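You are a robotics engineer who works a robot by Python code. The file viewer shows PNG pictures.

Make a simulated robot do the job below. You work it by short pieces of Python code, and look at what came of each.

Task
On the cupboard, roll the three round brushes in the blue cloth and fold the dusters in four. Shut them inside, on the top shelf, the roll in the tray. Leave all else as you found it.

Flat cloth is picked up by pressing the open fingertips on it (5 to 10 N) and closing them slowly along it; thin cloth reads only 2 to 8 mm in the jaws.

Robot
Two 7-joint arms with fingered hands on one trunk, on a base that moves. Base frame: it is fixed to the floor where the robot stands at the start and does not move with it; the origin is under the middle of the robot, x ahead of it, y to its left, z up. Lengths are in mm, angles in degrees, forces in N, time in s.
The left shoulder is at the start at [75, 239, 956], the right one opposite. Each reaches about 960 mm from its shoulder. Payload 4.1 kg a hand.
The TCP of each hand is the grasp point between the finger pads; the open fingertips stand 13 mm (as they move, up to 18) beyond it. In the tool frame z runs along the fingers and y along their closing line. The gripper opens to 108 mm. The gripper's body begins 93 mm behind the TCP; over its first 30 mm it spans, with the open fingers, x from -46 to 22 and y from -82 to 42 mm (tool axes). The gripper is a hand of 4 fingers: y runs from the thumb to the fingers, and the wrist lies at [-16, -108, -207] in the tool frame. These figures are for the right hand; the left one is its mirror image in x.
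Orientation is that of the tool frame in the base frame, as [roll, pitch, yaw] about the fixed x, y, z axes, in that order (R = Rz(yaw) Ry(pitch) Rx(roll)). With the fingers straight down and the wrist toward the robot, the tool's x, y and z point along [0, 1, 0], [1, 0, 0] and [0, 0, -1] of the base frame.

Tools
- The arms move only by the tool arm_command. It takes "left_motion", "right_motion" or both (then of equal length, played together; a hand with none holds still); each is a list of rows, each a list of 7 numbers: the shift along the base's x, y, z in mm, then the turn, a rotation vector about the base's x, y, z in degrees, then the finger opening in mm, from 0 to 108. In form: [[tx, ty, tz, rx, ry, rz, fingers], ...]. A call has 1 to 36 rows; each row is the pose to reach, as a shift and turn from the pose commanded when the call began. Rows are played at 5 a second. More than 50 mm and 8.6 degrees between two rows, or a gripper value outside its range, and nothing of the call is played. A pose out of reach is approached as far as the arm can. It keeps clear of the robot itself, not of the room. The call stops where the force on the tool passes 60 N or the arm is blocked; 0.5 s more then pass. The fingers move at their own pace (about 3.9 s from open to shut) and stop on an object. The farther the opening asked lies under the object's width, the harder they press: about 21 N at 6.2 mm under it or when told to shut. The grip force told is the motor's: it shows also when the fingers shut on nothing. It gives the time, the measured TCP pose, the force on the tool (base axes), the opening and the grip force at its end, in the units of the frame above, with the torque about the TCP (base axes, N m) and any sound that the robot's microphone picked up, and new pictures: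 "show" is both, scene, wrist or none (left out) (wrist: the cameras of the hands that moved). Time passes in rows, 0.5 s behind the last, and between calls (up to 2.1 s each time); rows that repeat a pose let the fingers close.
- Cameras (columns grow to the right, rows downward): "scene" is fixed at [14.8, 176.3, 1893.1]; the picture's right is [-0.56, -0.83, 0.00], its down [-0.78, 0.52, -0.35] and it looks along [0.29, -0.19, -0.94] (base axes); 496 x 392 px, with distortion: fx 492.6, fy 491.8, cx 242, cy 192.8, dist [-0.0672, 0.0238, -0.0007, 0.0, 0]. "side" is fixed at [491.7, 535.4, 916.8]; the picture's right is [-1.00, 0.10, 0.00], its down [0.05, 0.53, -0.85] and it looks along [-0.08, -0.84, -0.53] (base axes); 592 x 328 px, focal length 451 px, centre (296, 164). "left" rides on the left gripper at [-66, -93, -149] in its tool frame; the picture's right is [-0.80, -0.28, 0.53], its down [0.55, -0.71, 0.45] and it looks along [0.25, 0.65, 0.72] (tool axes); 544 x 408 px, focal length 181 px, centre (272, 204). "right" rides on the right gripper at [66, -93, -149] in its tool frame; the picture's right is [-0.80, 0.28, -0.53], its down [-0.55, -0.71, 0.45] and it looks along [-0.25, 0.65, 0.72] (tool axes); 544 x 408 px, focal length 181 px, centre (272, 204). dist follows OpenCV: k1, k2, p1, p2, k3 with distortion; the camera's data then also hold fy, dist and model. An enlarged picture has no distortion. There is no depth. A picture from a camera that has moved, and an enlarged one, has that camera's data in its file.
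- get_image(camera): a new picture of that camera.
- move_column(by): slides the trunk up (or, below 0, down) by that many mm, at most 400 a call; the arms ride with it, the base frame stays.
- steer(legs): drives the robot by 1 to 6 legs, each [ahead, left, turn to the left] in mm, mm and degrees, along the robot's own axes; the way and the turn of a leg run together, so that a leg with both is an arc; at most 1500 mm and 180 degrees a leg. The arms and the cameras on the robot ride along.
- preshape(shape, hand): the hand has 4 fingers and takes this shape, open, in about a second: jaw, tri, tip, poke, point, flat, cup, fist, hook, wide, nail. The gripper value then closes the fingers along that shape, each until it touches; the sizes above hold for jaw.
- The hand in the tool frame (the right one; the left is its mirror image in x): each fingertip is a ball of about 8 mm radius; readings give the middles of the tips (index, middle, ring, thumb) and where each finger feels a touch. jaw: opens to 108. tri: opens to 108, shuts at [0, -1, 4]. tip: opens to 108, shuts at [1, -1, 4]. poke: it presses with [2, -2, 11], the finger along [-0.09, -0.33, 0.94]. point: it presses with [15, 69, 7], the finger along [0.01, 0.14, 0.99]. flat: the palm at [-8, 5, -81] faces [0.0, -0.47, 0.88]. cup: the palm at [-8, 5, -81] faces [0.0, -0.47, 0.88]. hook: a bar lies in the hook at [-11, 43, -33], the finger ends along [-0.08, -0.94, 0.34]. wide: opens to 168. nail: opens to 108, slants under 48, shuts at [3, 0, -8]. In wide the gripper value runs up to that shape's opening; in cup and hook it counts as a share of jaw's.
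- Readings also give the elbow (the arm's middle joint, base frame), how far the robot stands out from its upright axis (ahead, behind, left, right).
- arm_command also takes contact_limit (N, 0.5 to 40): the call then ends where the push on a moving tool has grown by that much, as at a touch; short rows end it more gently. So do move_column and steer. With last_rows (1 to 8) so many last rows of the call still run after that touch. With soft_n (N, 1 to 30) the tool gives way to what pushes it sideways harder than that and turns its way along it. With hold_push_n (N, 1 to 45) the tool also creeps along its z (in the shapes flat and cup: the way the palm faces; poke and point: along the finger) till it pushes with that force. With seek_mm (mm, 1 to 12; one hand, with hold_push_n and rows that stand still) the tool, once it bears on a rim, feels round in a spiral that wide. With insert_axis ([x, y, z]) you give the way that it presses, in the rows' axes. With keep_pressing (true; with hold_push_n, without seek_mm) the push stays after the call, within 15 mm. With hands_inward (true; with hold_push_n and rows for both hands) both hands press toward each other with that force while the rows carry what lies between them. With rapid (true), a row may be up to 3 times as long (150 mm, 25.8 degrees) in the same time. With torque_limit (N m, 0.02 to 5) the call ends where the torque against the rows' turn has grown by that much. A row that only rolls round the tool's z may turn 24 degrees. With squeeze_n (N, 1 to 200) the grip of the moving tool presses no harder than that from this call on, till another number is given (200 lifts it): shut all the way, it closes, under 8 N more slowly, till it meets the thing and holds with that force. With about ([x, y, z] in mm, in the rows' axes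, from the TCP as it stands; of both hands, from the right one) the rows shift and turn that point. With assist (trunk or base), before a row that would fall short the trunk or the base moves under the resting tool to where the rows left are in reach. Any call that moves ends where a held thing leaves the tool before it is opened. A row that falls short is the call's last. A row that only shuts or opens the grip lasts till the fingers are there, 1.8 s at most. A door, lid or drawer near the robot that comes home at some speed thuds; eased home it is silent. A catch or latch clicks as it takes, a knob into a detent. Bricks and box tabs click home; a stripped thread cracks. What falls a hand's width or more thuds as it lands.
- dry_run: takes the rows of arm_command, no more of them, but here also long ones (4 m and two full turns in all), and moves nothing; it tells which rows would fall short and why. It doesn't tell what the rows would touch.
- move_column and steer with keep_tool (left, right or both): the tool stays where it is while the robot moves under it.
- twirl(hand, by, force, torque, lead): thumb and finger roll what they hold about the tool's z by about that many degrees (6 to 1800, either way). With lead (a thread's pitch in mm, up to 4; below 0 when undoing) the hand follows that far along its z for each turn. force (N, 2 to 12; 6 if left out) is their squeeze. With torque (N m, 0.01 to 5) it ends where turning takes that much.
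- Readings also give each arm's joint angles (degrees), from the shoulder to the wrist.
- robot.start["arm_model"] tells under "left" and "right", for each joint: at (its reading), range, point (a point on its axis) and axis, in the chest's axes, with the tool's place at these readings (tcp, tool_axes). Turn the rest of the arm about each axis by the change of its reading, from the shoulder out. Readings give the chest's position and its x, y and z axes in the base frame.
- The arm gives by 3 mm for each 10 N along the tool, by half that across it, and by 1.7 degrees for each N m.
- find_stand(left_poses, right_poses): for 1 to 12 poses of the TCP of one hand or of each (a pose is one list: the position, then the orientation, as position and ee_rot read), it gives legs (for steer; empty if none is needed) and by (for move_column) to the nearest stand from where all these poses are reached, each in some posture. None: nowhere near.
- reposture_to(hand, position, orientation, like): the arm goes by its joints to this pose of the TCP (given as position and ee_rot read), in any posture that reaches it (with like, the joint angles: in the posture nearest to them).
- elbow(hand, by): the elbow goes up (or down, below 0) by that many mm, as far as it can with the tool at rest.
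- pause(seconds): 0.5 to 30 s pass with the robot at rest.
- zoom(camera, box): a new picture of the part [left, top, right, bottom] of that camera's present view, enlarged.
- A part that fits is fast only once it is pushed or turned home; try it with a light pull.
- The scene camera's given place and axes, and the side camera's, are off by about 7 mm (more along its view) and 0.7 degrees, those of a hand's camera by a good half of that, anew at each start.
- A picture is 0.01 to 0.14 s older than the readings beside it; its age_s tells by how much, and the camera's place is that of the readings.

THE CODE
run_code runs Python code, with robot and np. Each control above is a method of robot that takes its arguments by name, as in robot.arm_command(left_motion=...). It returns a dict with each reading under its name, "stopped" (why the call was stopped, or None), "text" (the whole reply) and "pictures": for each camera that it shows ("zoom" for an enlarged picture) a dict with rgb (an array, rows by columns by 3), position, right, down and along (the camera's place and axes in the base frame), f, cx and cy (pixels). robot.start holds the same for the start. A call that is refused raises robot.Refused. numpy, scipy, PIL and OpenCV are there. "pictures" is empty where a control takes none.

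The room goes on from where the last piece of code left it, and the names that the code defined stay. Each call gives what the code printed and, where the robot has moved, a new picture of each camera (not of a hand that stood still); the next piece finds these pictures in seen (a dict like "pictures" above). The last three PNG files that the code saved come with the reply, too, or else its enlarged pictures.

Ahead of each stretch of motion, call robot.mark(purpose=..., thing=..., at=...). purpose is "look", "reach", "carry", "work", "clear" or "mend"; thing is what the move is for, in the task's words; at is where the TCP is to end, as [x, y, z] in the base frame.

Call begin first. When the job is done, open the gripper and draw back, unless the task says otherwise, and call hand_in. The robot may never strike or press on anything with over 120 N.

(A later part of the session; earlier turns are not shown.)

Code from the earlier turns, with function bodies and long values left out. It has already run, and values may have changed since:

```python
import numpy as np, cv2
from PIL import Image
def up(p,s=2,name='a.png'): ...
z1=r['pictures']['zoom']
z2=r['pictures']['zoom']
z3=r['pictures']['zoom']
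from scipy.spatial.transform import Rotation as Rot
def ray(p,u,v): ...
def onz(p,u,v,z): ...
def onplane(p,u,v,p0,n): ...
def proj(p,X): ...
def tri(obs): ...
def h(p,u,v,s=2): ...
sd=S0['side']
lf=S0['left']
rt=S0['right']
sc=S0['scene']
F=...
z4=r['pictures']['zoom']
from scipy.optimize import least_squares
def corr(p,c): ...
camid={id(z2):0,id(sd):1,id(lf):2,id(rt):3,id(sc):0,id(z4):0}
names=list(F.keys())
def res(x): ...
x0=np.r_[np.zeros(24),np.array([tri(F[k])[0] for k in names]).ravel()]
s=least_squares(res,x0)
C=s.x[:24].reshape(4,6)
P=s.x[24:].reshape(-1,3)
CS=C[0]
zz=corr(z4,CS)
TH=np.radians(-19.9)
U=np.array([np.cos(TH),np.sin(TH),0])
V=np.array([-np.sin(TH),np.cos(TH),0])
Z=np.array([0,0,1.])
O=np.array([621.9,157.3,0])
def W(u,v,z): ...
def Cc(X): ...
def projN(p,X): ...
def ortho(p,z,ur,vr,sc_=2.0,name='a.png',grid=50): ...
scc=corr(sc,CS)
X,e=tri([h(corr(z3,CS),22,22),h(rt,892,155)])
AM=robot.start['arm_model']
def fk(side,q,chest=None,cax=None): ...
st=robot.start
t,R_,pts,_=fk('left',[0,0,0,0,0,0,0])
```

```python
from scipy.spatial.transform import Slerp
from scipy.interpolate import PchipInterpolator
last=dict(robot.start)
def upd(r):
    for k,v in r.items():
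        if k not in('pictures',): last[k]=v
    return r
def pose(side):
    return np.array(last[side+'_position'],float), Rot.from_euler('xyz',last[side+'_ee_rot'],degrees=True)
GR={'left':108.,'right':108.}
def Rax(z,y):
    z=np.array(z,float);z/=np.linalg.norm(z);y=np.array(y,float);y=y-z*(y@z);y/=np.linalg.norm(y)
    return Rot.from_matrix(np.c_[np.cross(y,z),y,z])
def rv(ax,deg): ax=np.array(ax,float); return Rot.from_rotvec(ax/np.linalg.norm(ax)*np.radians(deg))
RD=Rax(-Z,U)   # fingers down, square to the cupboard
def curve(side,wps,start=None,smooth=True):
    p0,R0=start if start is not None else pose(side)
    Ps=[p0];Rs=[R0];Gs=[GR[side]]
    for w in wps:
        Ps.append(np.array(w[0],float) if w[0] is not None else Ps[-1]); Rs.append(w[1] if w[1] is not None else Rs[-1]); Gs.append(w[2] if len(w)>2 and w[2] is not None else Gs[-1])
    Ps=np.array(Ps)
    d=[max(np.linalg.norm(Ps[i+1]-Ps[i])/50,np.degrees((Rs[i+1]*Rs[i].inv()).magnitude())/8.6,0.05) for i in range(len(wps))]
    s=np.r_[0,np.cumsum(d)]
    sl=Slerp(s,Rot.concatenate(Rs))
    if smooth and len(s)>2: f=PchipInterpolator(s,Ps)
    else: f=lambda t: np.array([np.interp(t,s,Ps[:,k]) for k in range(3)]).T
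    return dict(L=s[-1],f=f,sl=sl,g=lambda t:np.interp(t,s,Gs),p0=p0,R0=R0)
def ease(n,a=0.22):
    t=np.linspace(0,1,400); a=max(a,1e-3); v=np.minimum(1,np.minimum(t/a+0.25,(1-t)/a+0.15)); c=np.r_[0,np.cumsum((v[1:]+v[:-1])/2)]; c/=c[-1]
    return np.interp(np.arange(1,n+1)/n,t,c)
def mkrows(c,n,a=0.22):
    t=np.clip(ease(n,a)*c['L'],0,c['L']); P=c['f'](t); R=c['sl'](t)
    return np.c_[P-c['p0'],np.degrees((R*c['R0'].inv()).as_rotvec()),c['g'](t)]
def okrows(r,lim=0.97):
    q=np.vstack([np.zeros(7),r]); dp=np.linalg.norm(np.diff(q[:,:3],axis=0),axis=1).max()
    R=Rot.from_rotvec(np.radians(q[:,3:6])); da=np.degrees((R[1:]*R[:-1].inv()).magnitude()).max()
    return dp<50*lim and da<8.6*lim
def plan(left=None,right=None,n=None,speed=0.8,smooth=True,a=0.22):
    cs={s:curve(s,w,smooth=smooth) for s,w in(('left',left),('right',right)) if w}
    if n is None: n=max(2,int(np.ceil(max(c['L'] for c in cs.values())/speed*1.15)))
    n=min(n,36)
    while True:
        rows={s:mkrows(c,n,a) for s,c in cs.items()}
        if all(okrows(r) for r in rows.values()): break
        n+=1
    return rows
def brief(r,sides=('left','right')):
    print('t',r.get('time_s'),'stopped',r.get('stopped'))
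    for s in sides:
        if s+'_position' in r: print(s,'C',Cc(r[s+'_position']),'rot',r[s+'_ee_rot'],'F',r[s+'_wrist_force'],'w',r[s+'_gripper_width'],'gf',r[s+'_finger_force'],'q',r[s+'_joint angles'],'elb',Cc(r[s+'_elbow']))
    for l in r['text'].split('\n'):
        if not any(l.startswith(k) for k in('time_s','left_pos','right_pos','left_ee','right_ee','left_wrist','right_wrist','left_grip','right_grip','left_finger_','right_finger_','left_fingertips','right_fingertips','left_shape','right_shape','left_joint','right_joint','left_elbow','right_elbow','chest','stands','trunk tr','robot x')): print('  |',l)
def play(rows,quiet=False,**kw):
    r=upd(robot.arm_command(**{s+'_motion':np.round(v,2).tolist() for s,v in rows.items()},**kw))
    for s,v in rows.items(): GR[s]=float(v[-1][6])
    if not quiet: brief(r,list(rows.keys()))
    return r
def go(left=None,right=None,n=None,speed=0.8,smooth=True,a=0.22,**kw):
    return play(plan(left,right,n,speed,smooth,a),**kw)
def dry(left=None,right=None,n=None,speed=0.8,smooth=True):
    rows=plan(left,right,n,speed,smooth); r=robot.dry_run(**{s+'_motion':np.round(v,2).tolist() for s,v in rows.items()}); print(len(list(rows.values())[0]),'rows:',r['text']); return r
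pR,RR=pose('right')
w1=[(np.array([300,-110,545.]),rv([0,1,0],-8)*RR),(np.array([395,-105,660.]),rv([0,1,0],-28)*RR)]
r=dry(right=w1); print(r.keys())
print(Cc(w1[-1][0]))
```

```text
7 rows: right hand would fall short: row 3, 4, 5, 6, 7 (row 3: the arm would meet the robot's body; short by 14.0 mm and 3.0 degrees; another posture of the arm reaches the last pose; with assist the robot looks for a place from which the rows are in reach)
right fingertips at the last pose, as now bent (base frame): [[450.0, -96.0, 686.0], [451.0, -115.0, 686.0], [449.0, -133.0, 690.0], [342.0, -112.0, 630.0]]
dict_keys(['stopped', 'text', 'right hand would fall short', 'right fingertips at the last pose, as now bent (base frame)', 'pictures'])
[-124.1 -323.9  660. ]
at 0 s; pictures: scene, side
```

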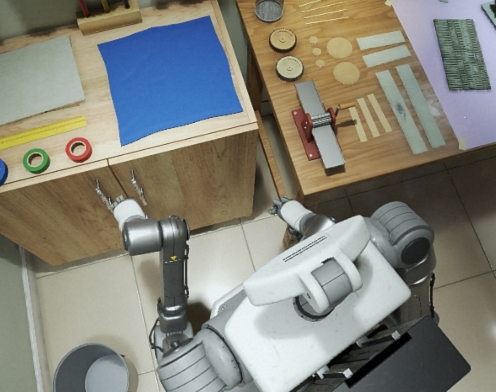

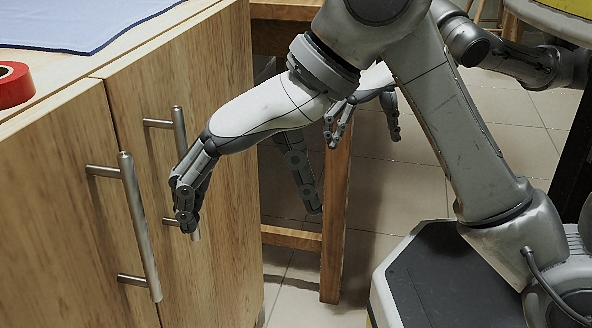

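```python
for w in ([(np.array([365,-125,545.]),rv([0,1,0],-8)*RR),(np.array([410,-105,650.]),rv([0,1,0],-25)*RR)],
          [(np.array([370,-130,560.]),rv([0,0,1],8)*rv([0,1,0],-10)*RR),(np.array([410,-105,650.]),rv([0,0,1],15)*rv([0,1,0],-25)*RR)],
          [(np.array([400,-110,620.]),rv([0,0,1],15)*rv([0,1,0],-20)*RR)],
          [(np.array([400,-110,620.]),rv([0,1,0],-20)*RR)]):
    r=dry(right=w)
    for p,R in w:
        pts=np.array([[-51,78,12],[-51,78,-60],[-51,40,-100],[-51,-70,-140],[25,78,12],[25,78,-60],[-16,-108,-207]])
        print(np.array([Cc(p+R.apply(q)) for q in pts]).round().tolist())
```

```text
7 rows: every row is in reach
right fingertips at the last pose, as now bent (base frame): [[466.0, -96.0, 673.0], [467.0, -115.0, 673.0], [466.0, -133.0, 677.0], [355.0, -112.0, 623.0]]
[[-54.0, -374.0, 544.0], [-63.0, -377.0, 615.0], [-104.0, -392.0, 649.0], [-211.0, -431.0, 674.0], [-80.0, -302.0, 544.0], [-89.0, -306.0, 615.0], [-267.0, -415.0, 735.0]]
[[-21.0, -341.0, 672.0], [-50.0, -351.0, 737.0], [-98.0, -369.0, 758.0], [-207.0, -409.0, 748.0], [-47.0, -269.0, 672.0], [-76.0, -280.0, 737.0], [-278.0, -397.0, 792.0]]
6 rows: right hand would fall short: row 5, 6 (row 5: joint 4 at its end (1 is at the shoulder); short by 22.0 mm and 3.0 degrees; the last pose is in reach with the trunk moved by 50.0 mm; with assist the robot looks for a place from which the rows are in reach)
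right fingertips at the last pose, as now bent (base frame): [[462.0, -81.0, 673.0], [468.0, -100.0, 673.0], [471.0, -117.0, 677.0], [359.0, -126.0, 623.0]]
[[-45.0, -364.0, 562.0], [-56.0, -370.0, 632.0], [-95.0, -391.0, 665.0], [-197.0, -445.0, 686.0], [-81.0, -297.0, 562.0], [-92.0, -303.0, 633.0], [-257.0, -437.0, 745.0]]
[[-19.0, -317.0, 672.0], [-43.0, -334.0, 737.0], [-85.0, -364.0, 758.0], [-181.0, -431.0, 748.0], [-62.0, -255.0, 672.0], [-87.0, -272.0, 737.0], [-252.0, -438.0, 792.0]]
5 rows: right hand would fall short: row 1, 2, 3, 4, 5 (row 1: joint 4 at its end (1 is at the shoulder); short by 9.0 mm and 1.0 degrees; the last pose is in reach with the trunk moved by 50.0 mm; with assist the robot looks for a place from which the rows are in reach)
right fingertips at the last pose, as now bent (base frame): [[454.0, -86.0, 638.0], [460.0, -104.0, 638.0], [463.0, -122.0, 642.0], [347.0, -132.0, 598.0]]
[[-25.0, -324.0, 635.0], [-45.0, -338.0, 703.0], [-85.0, -367.0, 728.0], [-181.0, -434.0, 728.0], [-69.0, -262.0, 635.0], [-89.0, -276.0, 703.0], [-249.0, -439.0, 778.0]]
5 rows: every row is in reach
right fingertips at the last pose, as now bent (base frame): [[458.0, -101.0, 638.0], [459.0, -120.0, 638.0], [458.0, -138.0, 642.0], [343.0, -117.0, 598.0]]
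[[-27.0, -348.0, 635.0], [-50.0, -357.0, 703.0], [-97.0, -374.0, 728.0], [-207.0, -414.0, 728.0], [-54.0, -277.0, 635.0], [-77.0, -285.0, 703.0], [-274.0, -401.0, 778.0]]
at 0 s; pictures: scene, side
```

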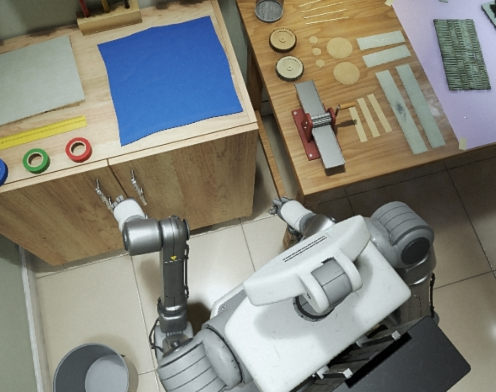

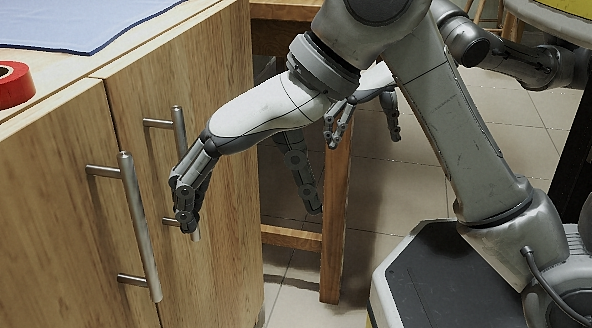

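```python
w=[(np.array([360,-125,545.]),rv([0,1,0],-8)*RR),(np.array([398,-108,635.]),rv([0,1,0],-25)*RR)]
r=dry(right=w)
if 'every row' in r['text']:
    robot.mark(purpose='reach',thing='brushes',at=[398,-108,935])
    go(right=w,speed=0.7)
    r=upd(robot.move_column(by=300)); brief(r)
```

```text
6 rows: every row is in reach
right fingertips at the last pose, as now bent (base frame): [[454.0, -99.0, 658.0], [455.0, -118.0, 658.0], [454.0, -136.0, 662.0], [343.0, -115.0, 608.0]]
t 1.9 stopped None
right C [-120.3 -325.9  635.1] rot [155.3, 0.0, 90.1] F [0.3, 0.5, -1.5] w 107.9 gf 0.0 q [-11.9, 12.7, -53.4, 141.5, -45.3, -78.3, 40.1] elb [-425.1 -638.1  581. ]
  | right joints allow a turn about the tool's z of: [30.0, -10.0]
t 5.9 stopped None
left C [-123.2  -34.   941. ] rot [-179.9, 0.0, 90.0] F [-0.9, 0.2, -0.6] w 107.6 gf 0.2 q [12.7, 6.1, -23.8, 135.2, -6.9, -110.8, 24.9] elb [-446.4  -50.3  889. ]
right C [-119.8 -325.3  934. ] rot [155.4, 0.1, 90.1] F [1.0, 0.2, -1.1] w 107.9 gf 0.1 q [-12.0, 12.7, -53.4, 141.4, -45.3, -78.2, 40.1] elb [-425.4 -637.2  881. ]
at 6 s; pictures: scene, right, left, side
```

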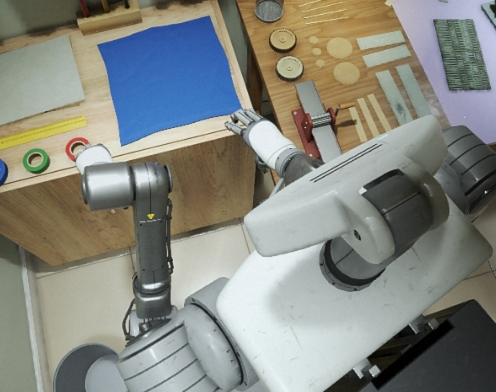

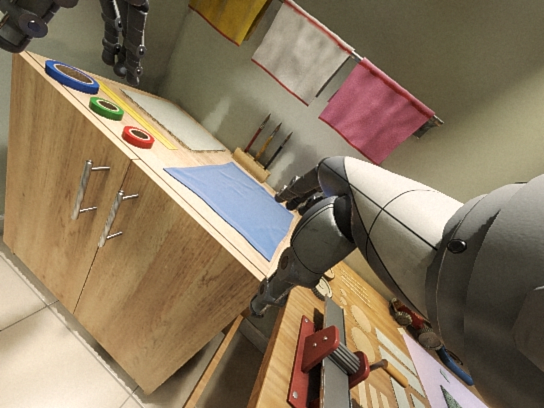

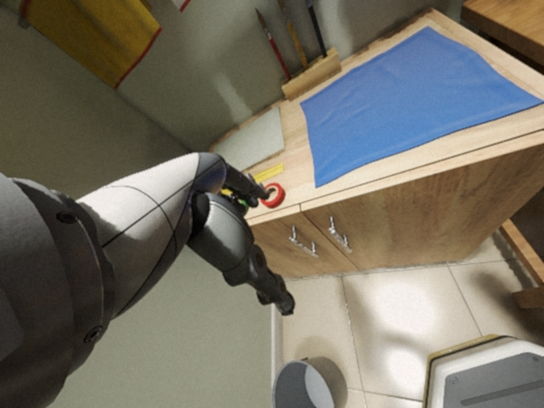

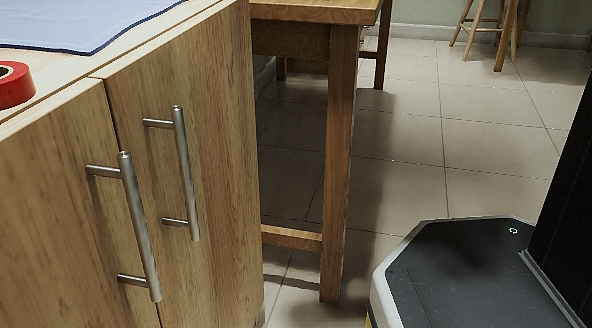

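```python
P1=dict(seen)
def zm(cam,box,name=None,s=2):
    p=robot.zoom(camera=cam,box=[int(b) for b in box])['pictures']['zoom']
    if name: up(p,s,name)
    return p
a1=zm('right',[180,0,460,210],'a.png'); a2=zm('right',[210,100,330,190],'b.png'); a3=zm('left',[230,0,370,105],'c.png')
```

```text
at 6 s; pictures: a.png, b.png, c.png
```

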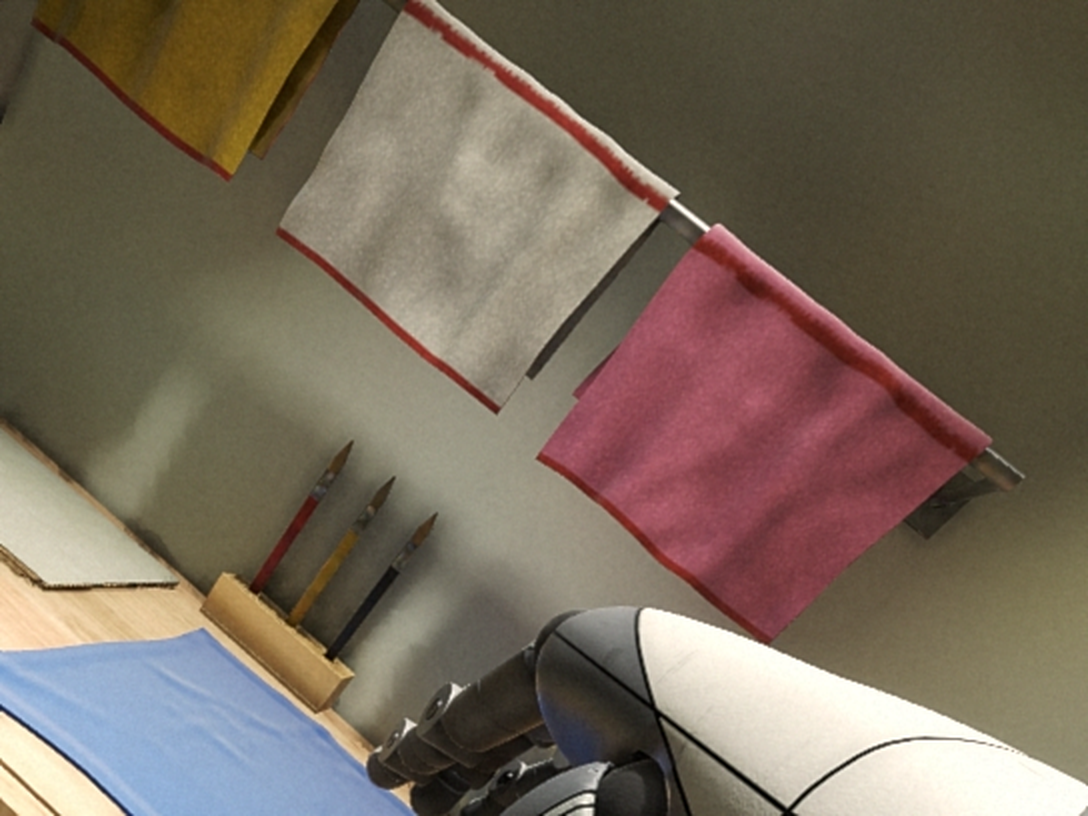

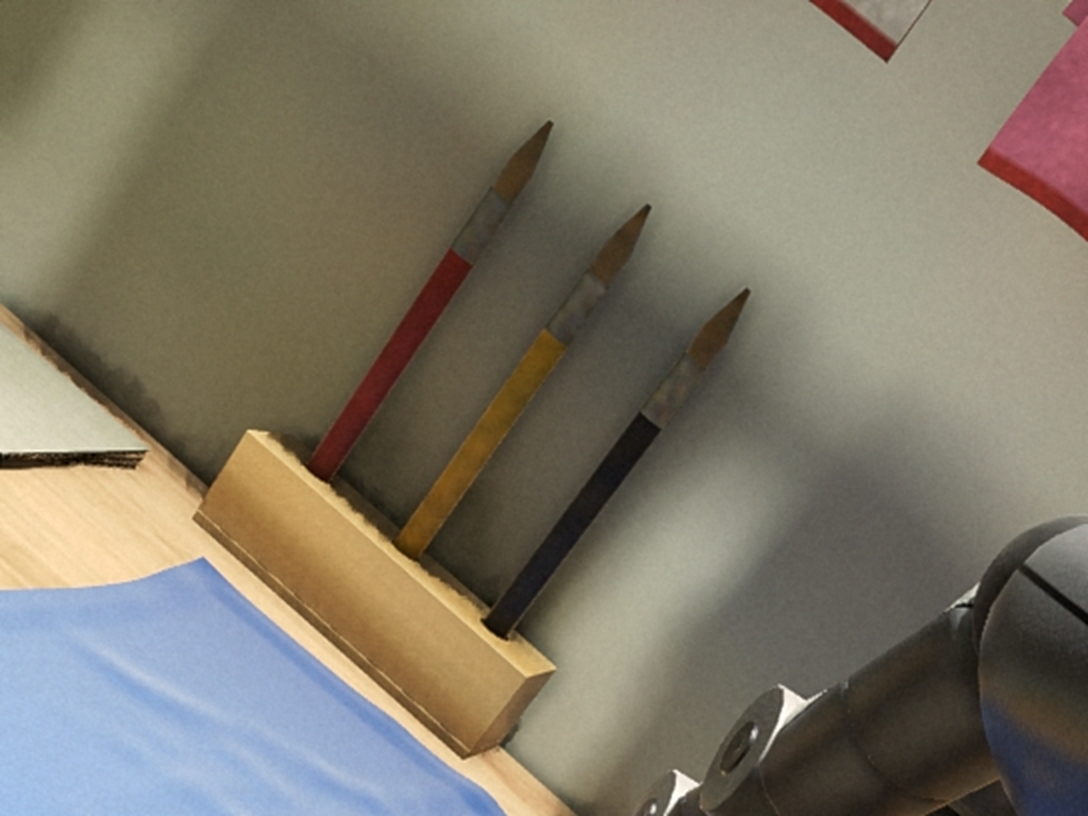

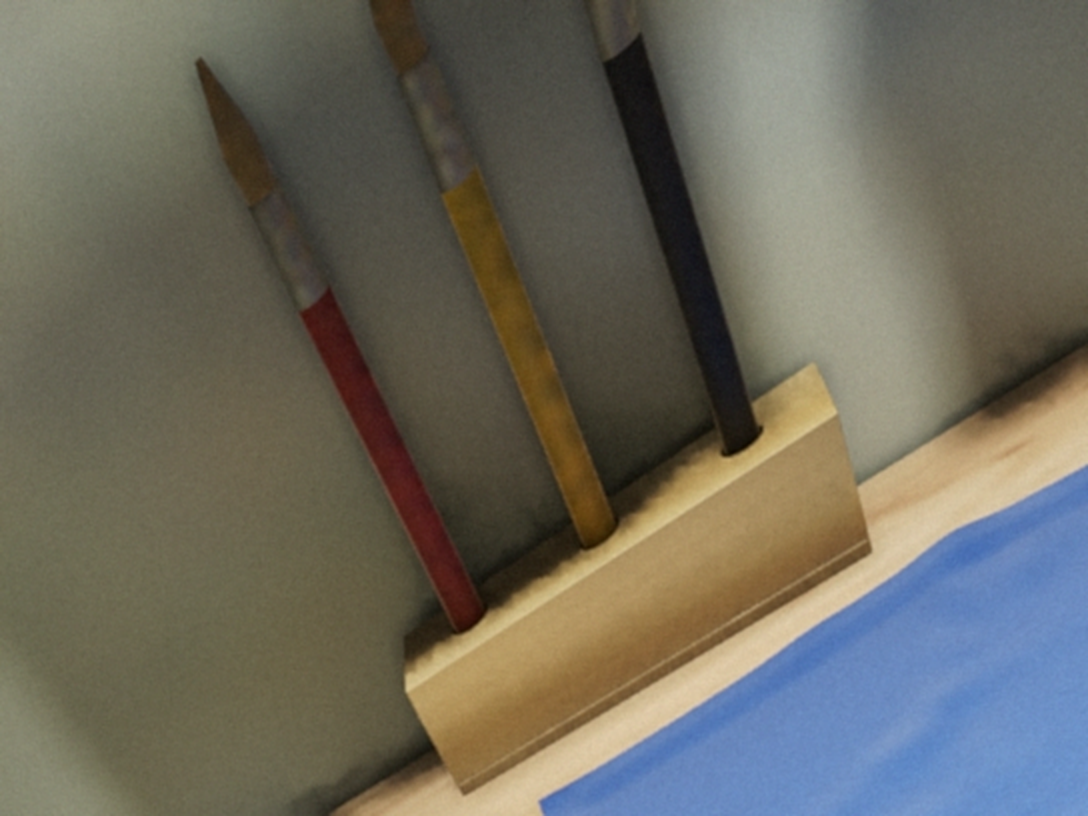

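```python
z1c=corr(z1,CS)
G={'red hole':[h(a2,320,472),h(a3,466,620),h(z1c,313,150)],
'yel hole':[h(a2,410,549),h(a3,598,534),h(z1c,476,115)],
'blk hole':[h(a2,499,629),h(a3,741,440),h(z1c,639,80)],
'red tip':[h(a2,550,123),h(a3,200,61)],
'red fer':[h(a2,461,258),h(a3,316,301)],
'yel fer':[h(a2,556,338),h(a3,461,184)],
'blk fer':[h(a2,650,421),h(a3,623,49)],
'rack tfl':[h(a2,248,431),h(a3,407,692),h(z1c,236,218)],
'rack bfl':[h(a2,194,518),h(a3,465,793),h(z1c,278,314)],
'rack bfr':[h(a2,464,757),h(a3,871,551),h(z1c,765,208)],
'rack tbr':[h(a2,555,669),h(a3,814,364),h(z1c,714,10)],
'cloth fl':[h(a2,203,557),h(a3,541,801),h(z1c,395,387)],
}
for k,v in G.items():
    X,e=tri(v); print(k,Cc(X),e,Cc(tri(v[:2])[0]))
a4=zm('left',[0,0,220,130],'a.png')
a5=zm('right',[380,80,470,160],'b.png')
ortho(P1['right'],777,(-50,500),(-450,450),1.2,'c.png');
```

```text
red hole [438.7 -26.5 825.4] [4.1, 2.2, 3.3] [460.4 -21.9 818.8]
yel hole [437.8 -82.7 826.3] [4.4, 1.3, 3.8] [455.2 -81.  821.1]
blk hole [ 437.9 -138.6  826.2] [4.5, 1.3, 3.8] [ 455.2 -138.4  821. ]
red tip [ 450.3  -24.7 1006.4] [1.0, 1.0] [ 450.3  -24.7 1006.4]
red fer [451.7 -24.6 938.8] [0.2, 0.2] [451.7 -24.6 938.8]
yel fer [448.7 -81.8 939.6] [0.4, 0.4] [448.7 -81.8 939.6]
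blk fer [ 447.2 -138.4  940. ] [0.0, 0.0] [ 447.2 -138.4  940. ]
rack tfl [418.9   3.4 823. ] [2.9, 1.7, 2.7] [434.3   7.3 818.2]
rack bfl [420.5   3.4 773.4] [3.1, 1.6, 3.6] [433.2   5.9 768.8]
rack bfr [ 417.6 -167.8  776. ] [3.2, 0.5, 3.0] [ 427.5 -168.5  772.3]
rack tbr [ 461.8 -167.8  824.2] [2.6, 1.0, 2.7] [ 472.1 -168.4  821.1]
cloth fl [373.6 -31.2 779.5] [2.7, 0.8, 2.9] [382.3 -29.9 776.3]
at 6 s; pictures: a.png, b.png, c.png
```

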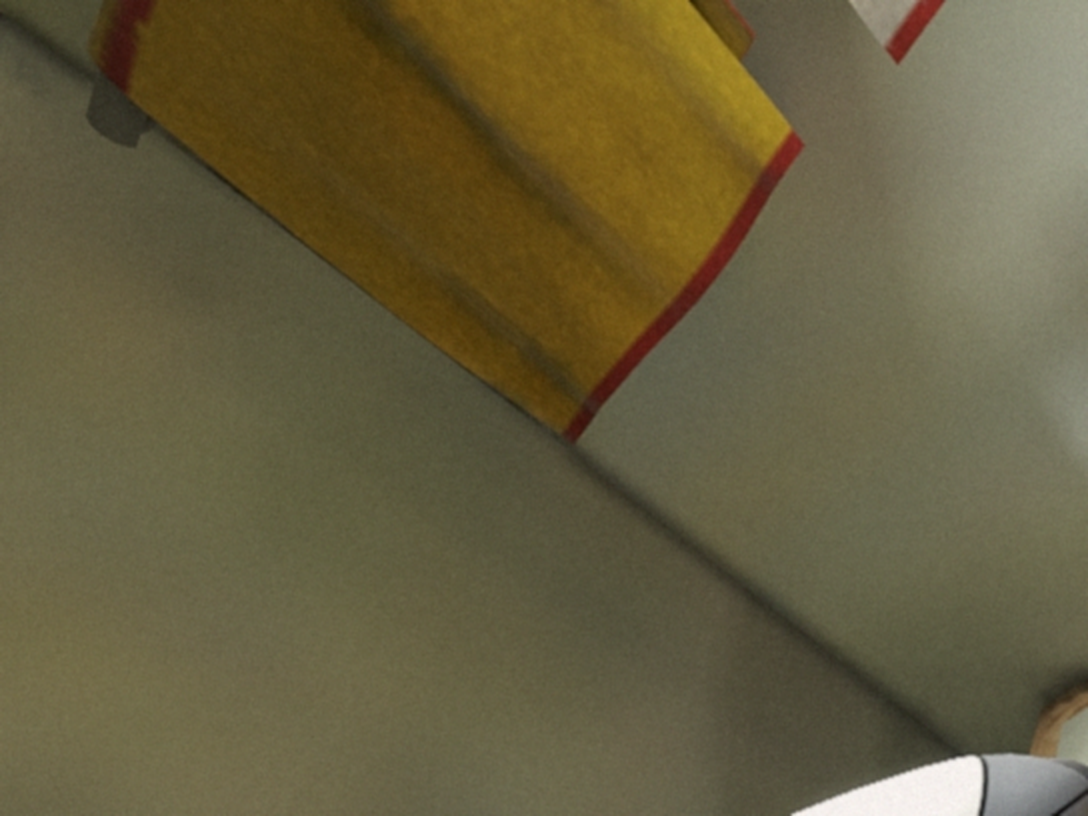

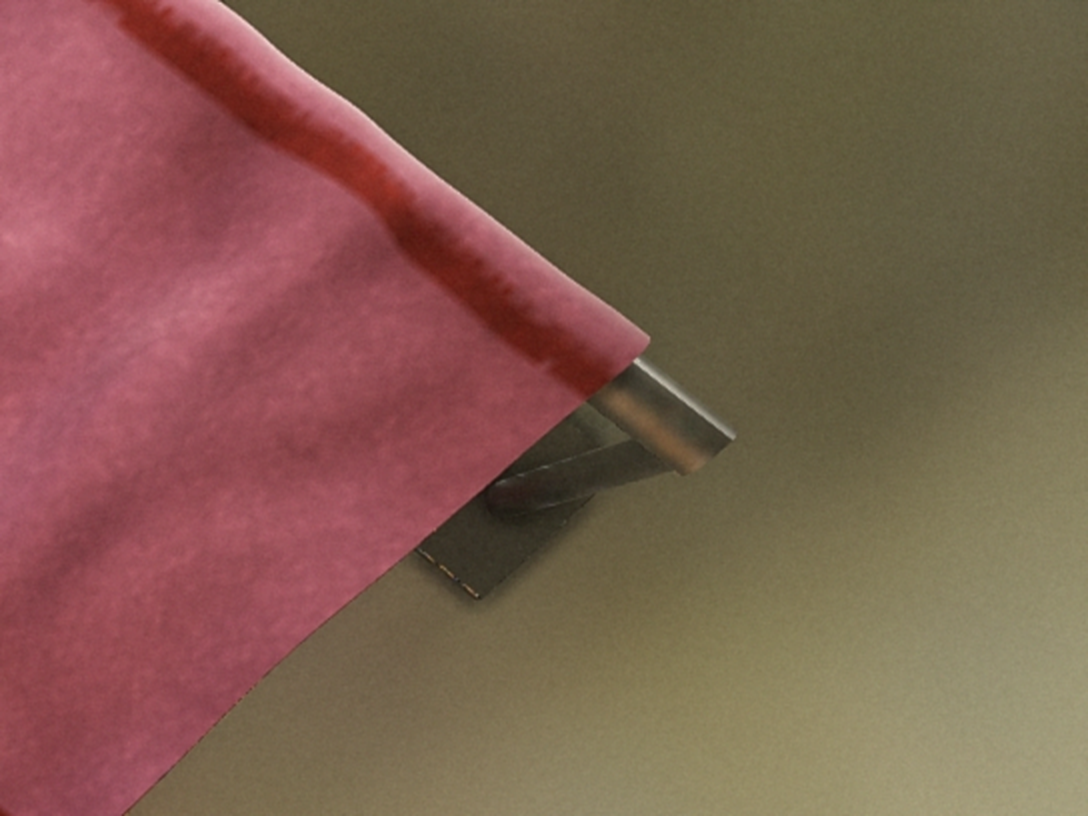

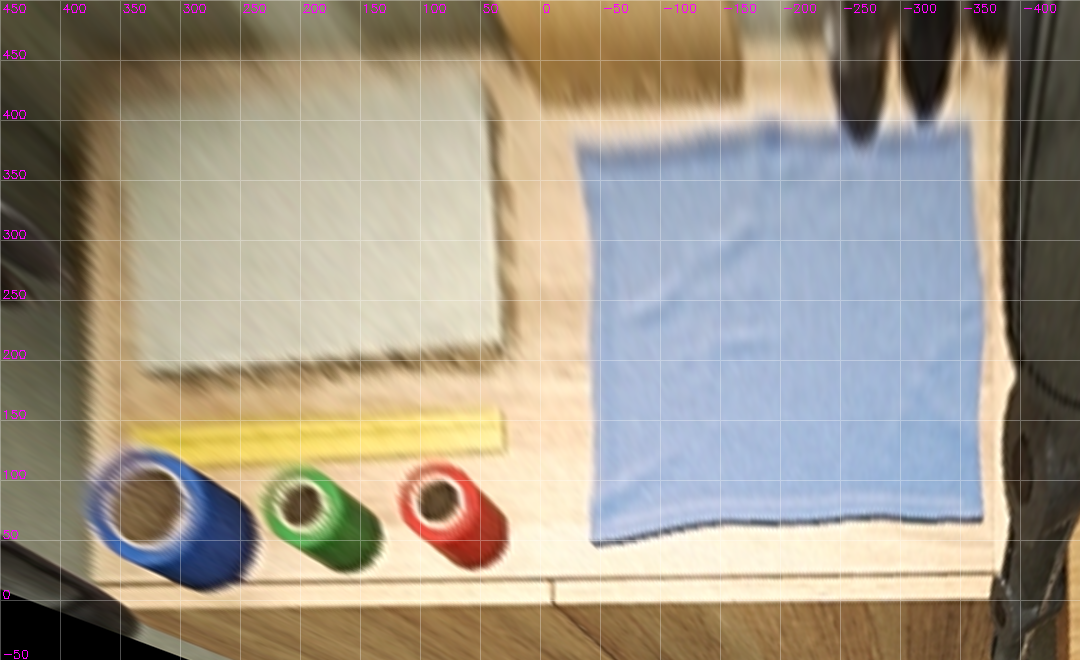

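```python
def corrc(p,c):
    q=dict(p); A=np.c_[p['right'],p['down'],p['along']]
    B=A@Rot.from_rotvec(np.radians(c[3:6])).as_matrix()
    q['position']=np.array(p['position'])+A@c[:3]; q['right'],q['down'],q['along']=B.T
    return q
CAM={'scene':0,'side':1,'left':2,'right':3}
tag={}
for p in (z1,z2,z3,z4,sc): tag[id(p)]='scene'
tag[id(sd)]='side'
for p in (lf,a3,a4,P1['left']): tag[id(p)]='left'
for p in (rt,a1,a2,a5,P1['right']): tag[id(p)]='right'
b1=zm('right',[40,50,200,170],'a.png'); b2=zm('left',[250,160,380,258],'b.png'); b3=zm('left',[400,0,544,120],'c.png')
tag[id(b1)]='right';tag[id(b2)]='left';tag[id(b3)]='left'
```

```text
at 6 s; pictures: a.png, b.png, c.png
```

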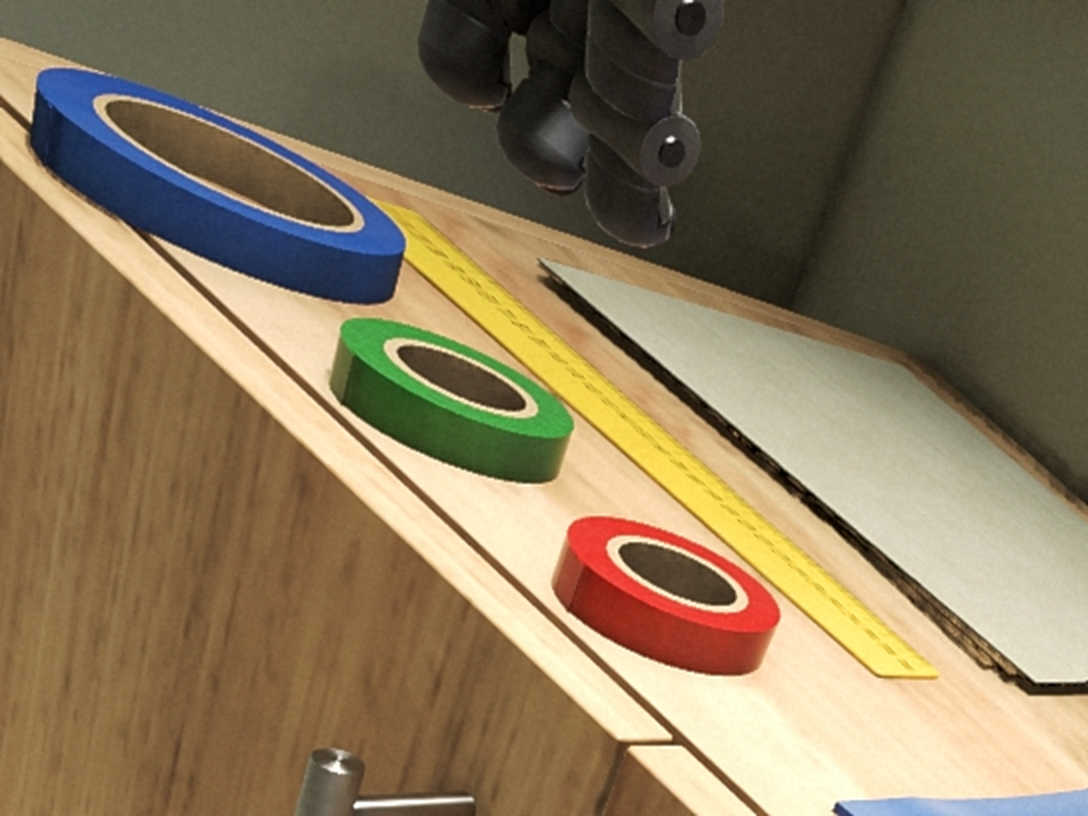

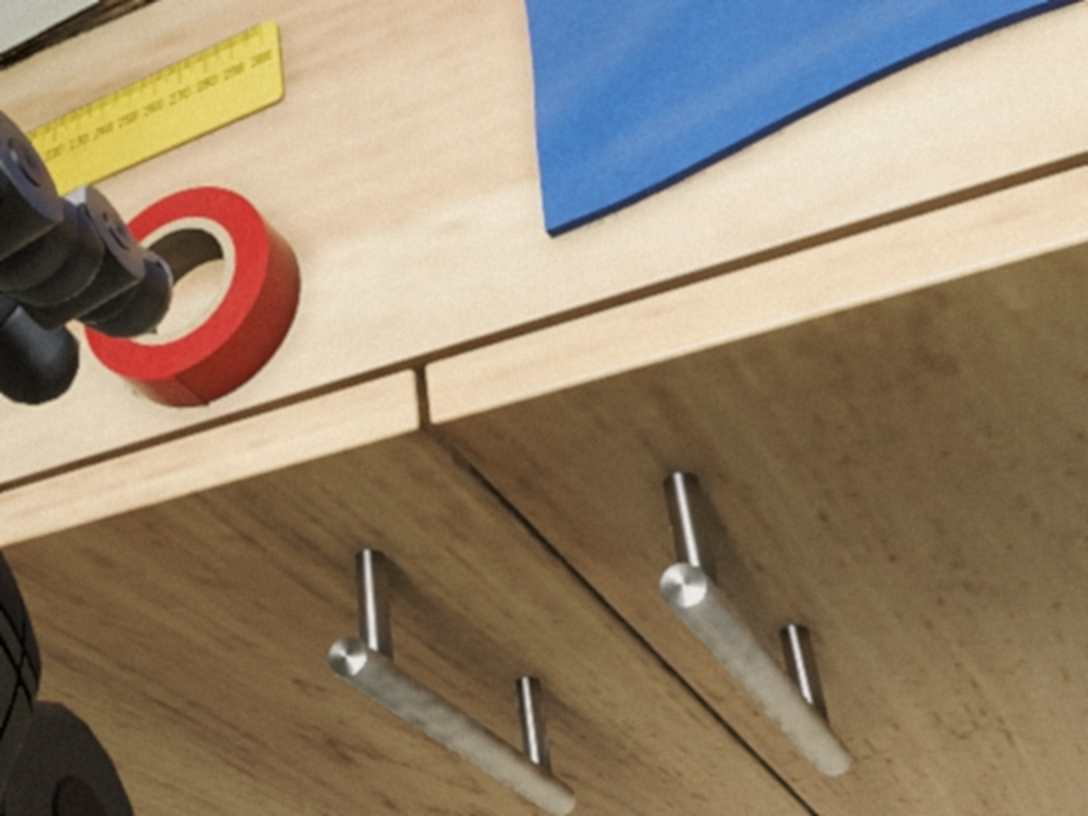

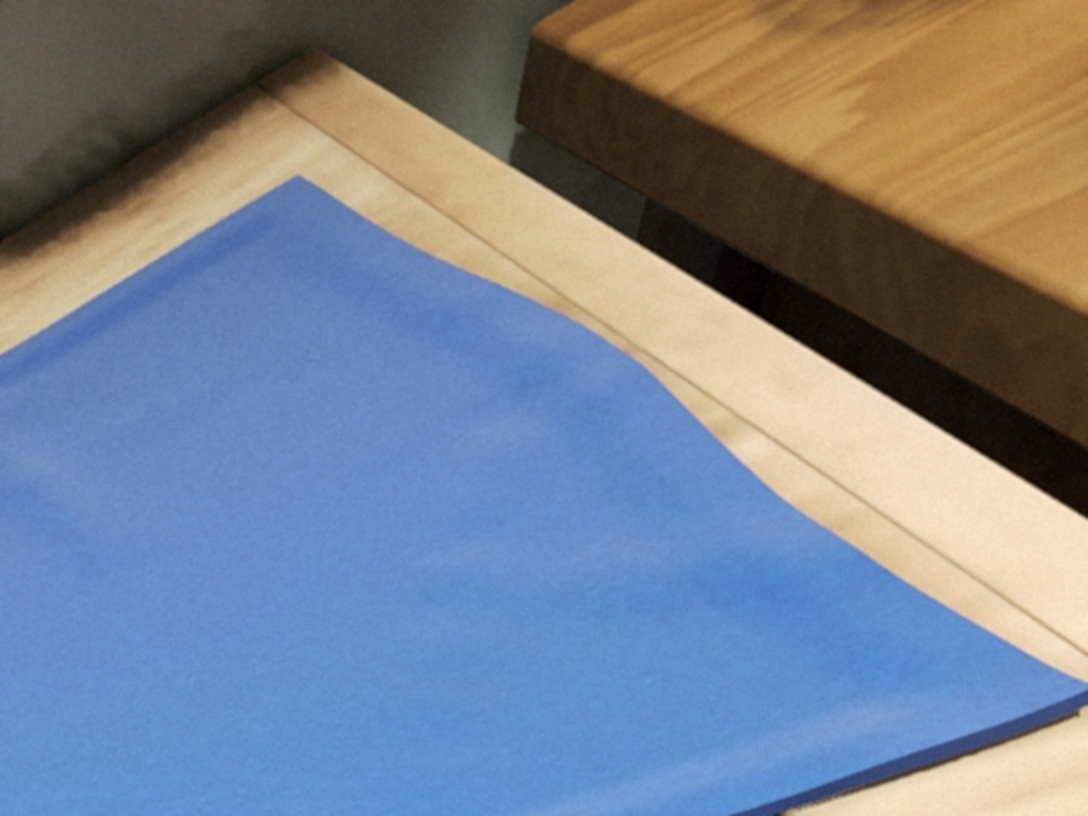

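```python
G2={k:[((z1,)+o[1:] if o[0] is z1c else o) for o in v] for k,v in G.items()}
ALL=dict(G2)
ALL['gap']=F['gap']+[h(b1,625,745),h(b2,424,429)]
ALL['lh top']=F['lh top']+[h(b1,337,762),h(b2,349,656)]
ALL['rh top']=F['rh top']+[h(b2,684,584)]
ALL['r post']=F['r post']+[h(b2,681,476)]
ALL['l post']=F['l post']+[h(b2,370,552),h(b1,474,806)]
ALL['r post2']=F['r post2']+[h(b2,795,628)]
ALL['cloth nl']=[h(z2,599,545),h(sd,181,104),h(b1,835,804),h(b2,548,231)]
ALL['ruler n']=[h(z2,452,460),h(b1,878,676),h(b2,283,98)]
ALL['ruler f']=[h(z2,442,414),h(b1,938,676),h(b2,275,20)]
ALL['cloth fr']=[h(z4,670,80),h(b3,299,176)]
ALL['tab back']=[h(z3,22,22),h(b3,530,33),h(rt,892,155)]
ALL['yel br']=[h(a1,229,181),h(a4,803,145)]
ALL['wh bl']=[h(a1,277,235),h(a4,898,65)]
ALL['yel bl']=[h(a1,33,24),h(a4,573,441)]
ALL['yel back br']=[h(a1,263,158),h(a4,753,38)]
names=list(ALL.keys())
def res(x):
    C=x[:24].reshape(4,6); P=x[24:].reshape(-1,3); out=[]
    for i,k in enumerate(names):
        for p,u,v in ALL[k]:
            q=corrc(p,C[CAM[tag[id(p)]]]); sig=max(0.7,p['f']*0.0012); out+=list((proj(q,P[i])-[u,v])/sig)
    sg=np.array([[5,5,7,.5,.5,.5],[5,5,7,.5,.5,.5],[3,3,4,.35,.35,.35],[3,3,4,.35,.35,.35]])
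    out+=list((C/sg).ravel())
    return np.array(out)
x0=np.r_[np.zeros(24),np.array([tri(ALL[k])[0] for k in names]).ravel()]
s=least_squares(res,x0,loss='soft_l1'); CC=s.x[:24].reshape(4,6); P=s.x[24:].reshape(-1,3)
print(np.round(CC,2).tolist(),s.cost)
def cal(p,cam): return corrc(p,CC[CAM[cam]])
for k,p in zip(names,P): print(k,Cc(p),tri([(cal(o[0],tag[id(o[0])]),)+o[1:] for o in ALL[k]])[1])
```

```text
[[0.27, 1.45, -13.65, 1.01, 0.62, 0.84], [-0.89, 1.89, -0.41, 0.26, -0.12, -0.05], [4.24, -0.22, -0.15, 0.1, -0.45, -0.09], [-1.53, 0.21, -3.55, 0.1, -0.05, 0.58]] 33.593599605103094
red hole [445.1 -24.7 825.8] [1.1, 1.1, 0.5]
yel hole [445.  -81.4 825.7] [1.3, 0.7, 0.7]
blk hole [ 446.8 -137.7  824.6] [1.2, 0.7, 0.6]
red tip [ 442.3  -27.3 1009.5] [0.5, 0.5]
red fer [442.6 -26.8 942.5] [0.0, 0.0]
yel fer [440.6 -82.9 942.4] [0.5, 0.5]
blk fer [ 441.4 -138.9  942.3] [0.1, 0.1]
rack tfl [422.9   4.7 824.5] [0.2, 0.3, 0.2]
rack bfl [423.5   4.2 775.3] [0.2, 0.6, 0.4]
rack bfr [ 424.6 -167.4  774.3] [0.7, 0.5, 0.8]
rack tbr [ 470.1 -167.8  823. ] [0.9, 0.4, 0.6]
cloth fl [375.2 -30.6 781.4] [0.6, 0.5, 0.5]
gap [  1.9  -1.4 773.8] [0.5, 0.2, 0.4, 0.6, 0.8]
lh top [-38.1  44.4 731.1] [1.3, 0.3, 0.2, 0.2, 1.2]
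rh top [-36.1 -48.6 730.3] [0.7, 0.7, 0.7, 0.4]
r post [  2.9 -48.2 711.1] [0.7, 1.5, 1.9, 0.6]
l post [  2.7  45.3 711.1] [1.0, 0.4, 1.2, 0.2, 0.8]
r post2 [  3.5 -47.6 582.7] [0.2, 0.6, 0.4]
cloth nl [ 42.3 -42.4 781.6] [1.2, 0.6, 0.7, 0.2]
ruler n [126.7  34.7 777.5] [0.2, 0.2, 0.4]
ruler f [160.1  36.6 777.8] [0.6, 0.7, 0.1]
cloth fr [ 404.3 -363.1  770.6] [0.7, 0.7]
tab back [ 483.8 -463.2  730.1] [1.3, 3.9, 3.8]
yel br [ 357.2  156.2 1105.9] [0.0, 0.0]
wh bl [ 366.7  100.6 1098.6] [0.1, 0.1]
yel bl [ 385.5  419.5 1106.5] [0.1, 0.1]
yel back br [ 374.   149.8 1137.7] [0.1, 0.1]
at 6 s; pictures: none, as the robot has not moved
```

```python
def front(p,u,vr,zr,sc_=1.0,name='a.png',grid=50):
    zs=np.arange(zr[1],zr[0],-1/sc_); vs=np.arange(vr[1],vr[0],-1/sc_)
    VV,ZZ=np.meshgrid(vs,zs); X=O+u*U+VV[...,None]*V+ZZ[...,None]*Z
    a,b=projN(p,X); im=cv2.remap(p['rgb'],a.astype(np.float32),b.astype(np.float32),cv2.INTER_CUBIC); raw=im.copy()
    if grid:
        ov=im.copy()
        for z in range(int(np.ceil(zr[0]/grid))*grid,int(zr[1])+1,grid):
            y=int(round((zr[1]-z)*sc_)); cv2.line(ov,(0,y),(im.shape[1],y),(255,255,255),1)
            for q in(im,ov): cv2.putText(q,str(z),(2,y-2),0,0.4,(0,255,255),1)
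        for v in range(int(np.ceil(vr[0]/grid))*grid,int(vr[1])+1,grid):
            x=int(round((vr[1]-v)*sc_)); cv2.line(ov,(x,0),(x,im.shape[0]),(255,255,255),1)
            for q in(im,ov): cv2.putText(q,str(v),(x+2,12),0,0.4,(0,255,255),1)
        im=cv2.addWeighted(im,0.75,ov,0.25,0)
    if name: Image.fromarray(im).save(name)
    return raw
front(cal(a1,'right'),365,(-560,480),(750,1400),1.1,'a.png');
front(cal(P1['left'],'left'),365,(-560,480),(750,1400),1.1,'b.png');
```

```text
at 6 s; pictures: a.png, b.png
```

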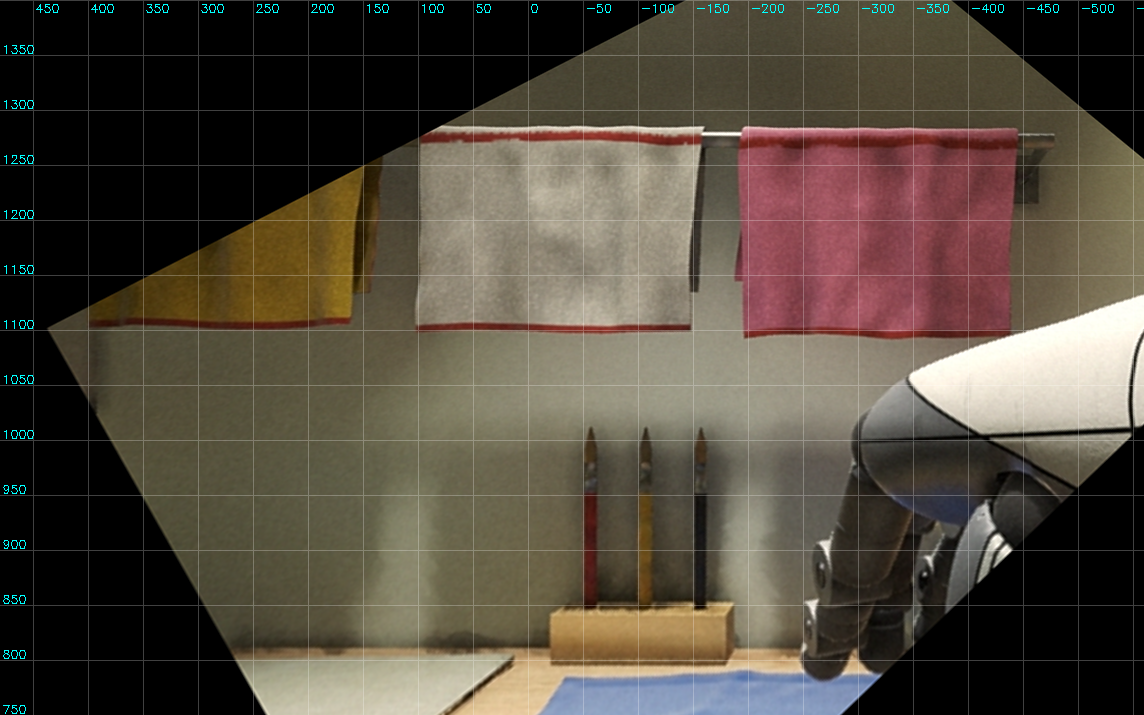

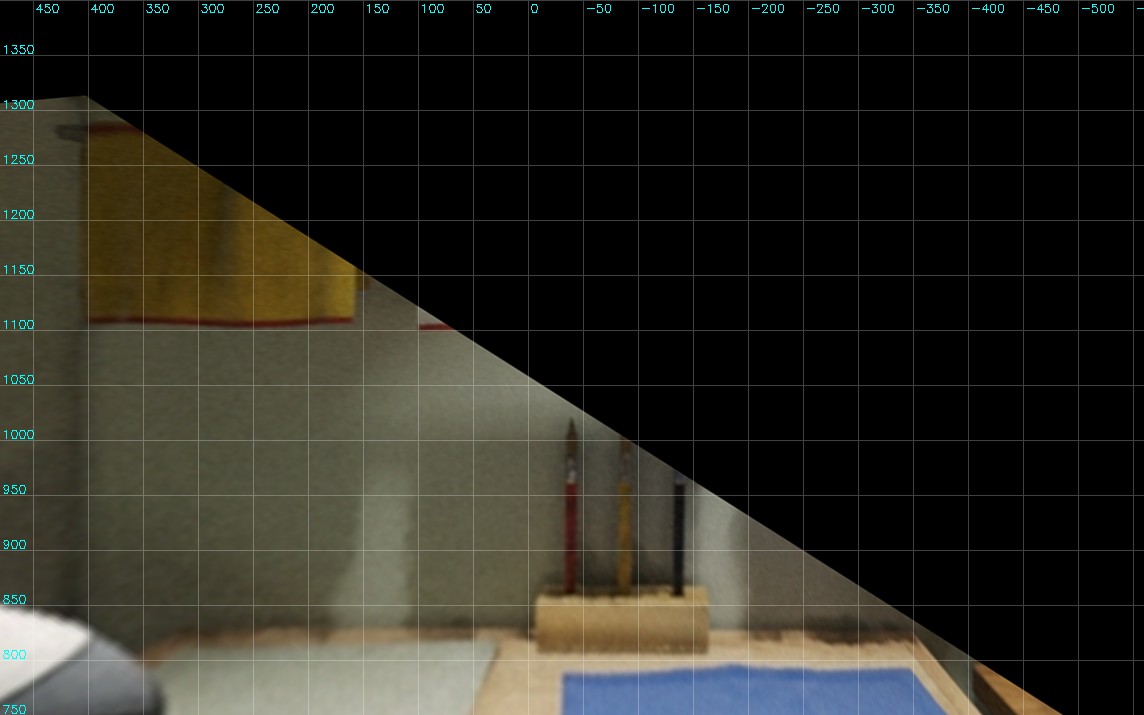

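```python
c1=zm('scene',[95,10,180,80]); c2=zm('scene',[170,10,255,80]); c3=zm('scene',[95,85,180,155]); c4=zm('scene',[170,70,255,140])
ims=[ortho(cal(c,'scene'),781,(20,420),(-400,0),2.6,None,0) for c in(c1,c2,c3,c4)]
im=np.zeros_like(ims[0])
for i in ims:
    m=cv2.erode((i.sum(2)>0).astype(np.uint8),np.ones((7,7)))>0; im[m]=i[m]
Image.fromarray(im).save('a.png')
```

```text
at 6 s; pictures: a.png
```

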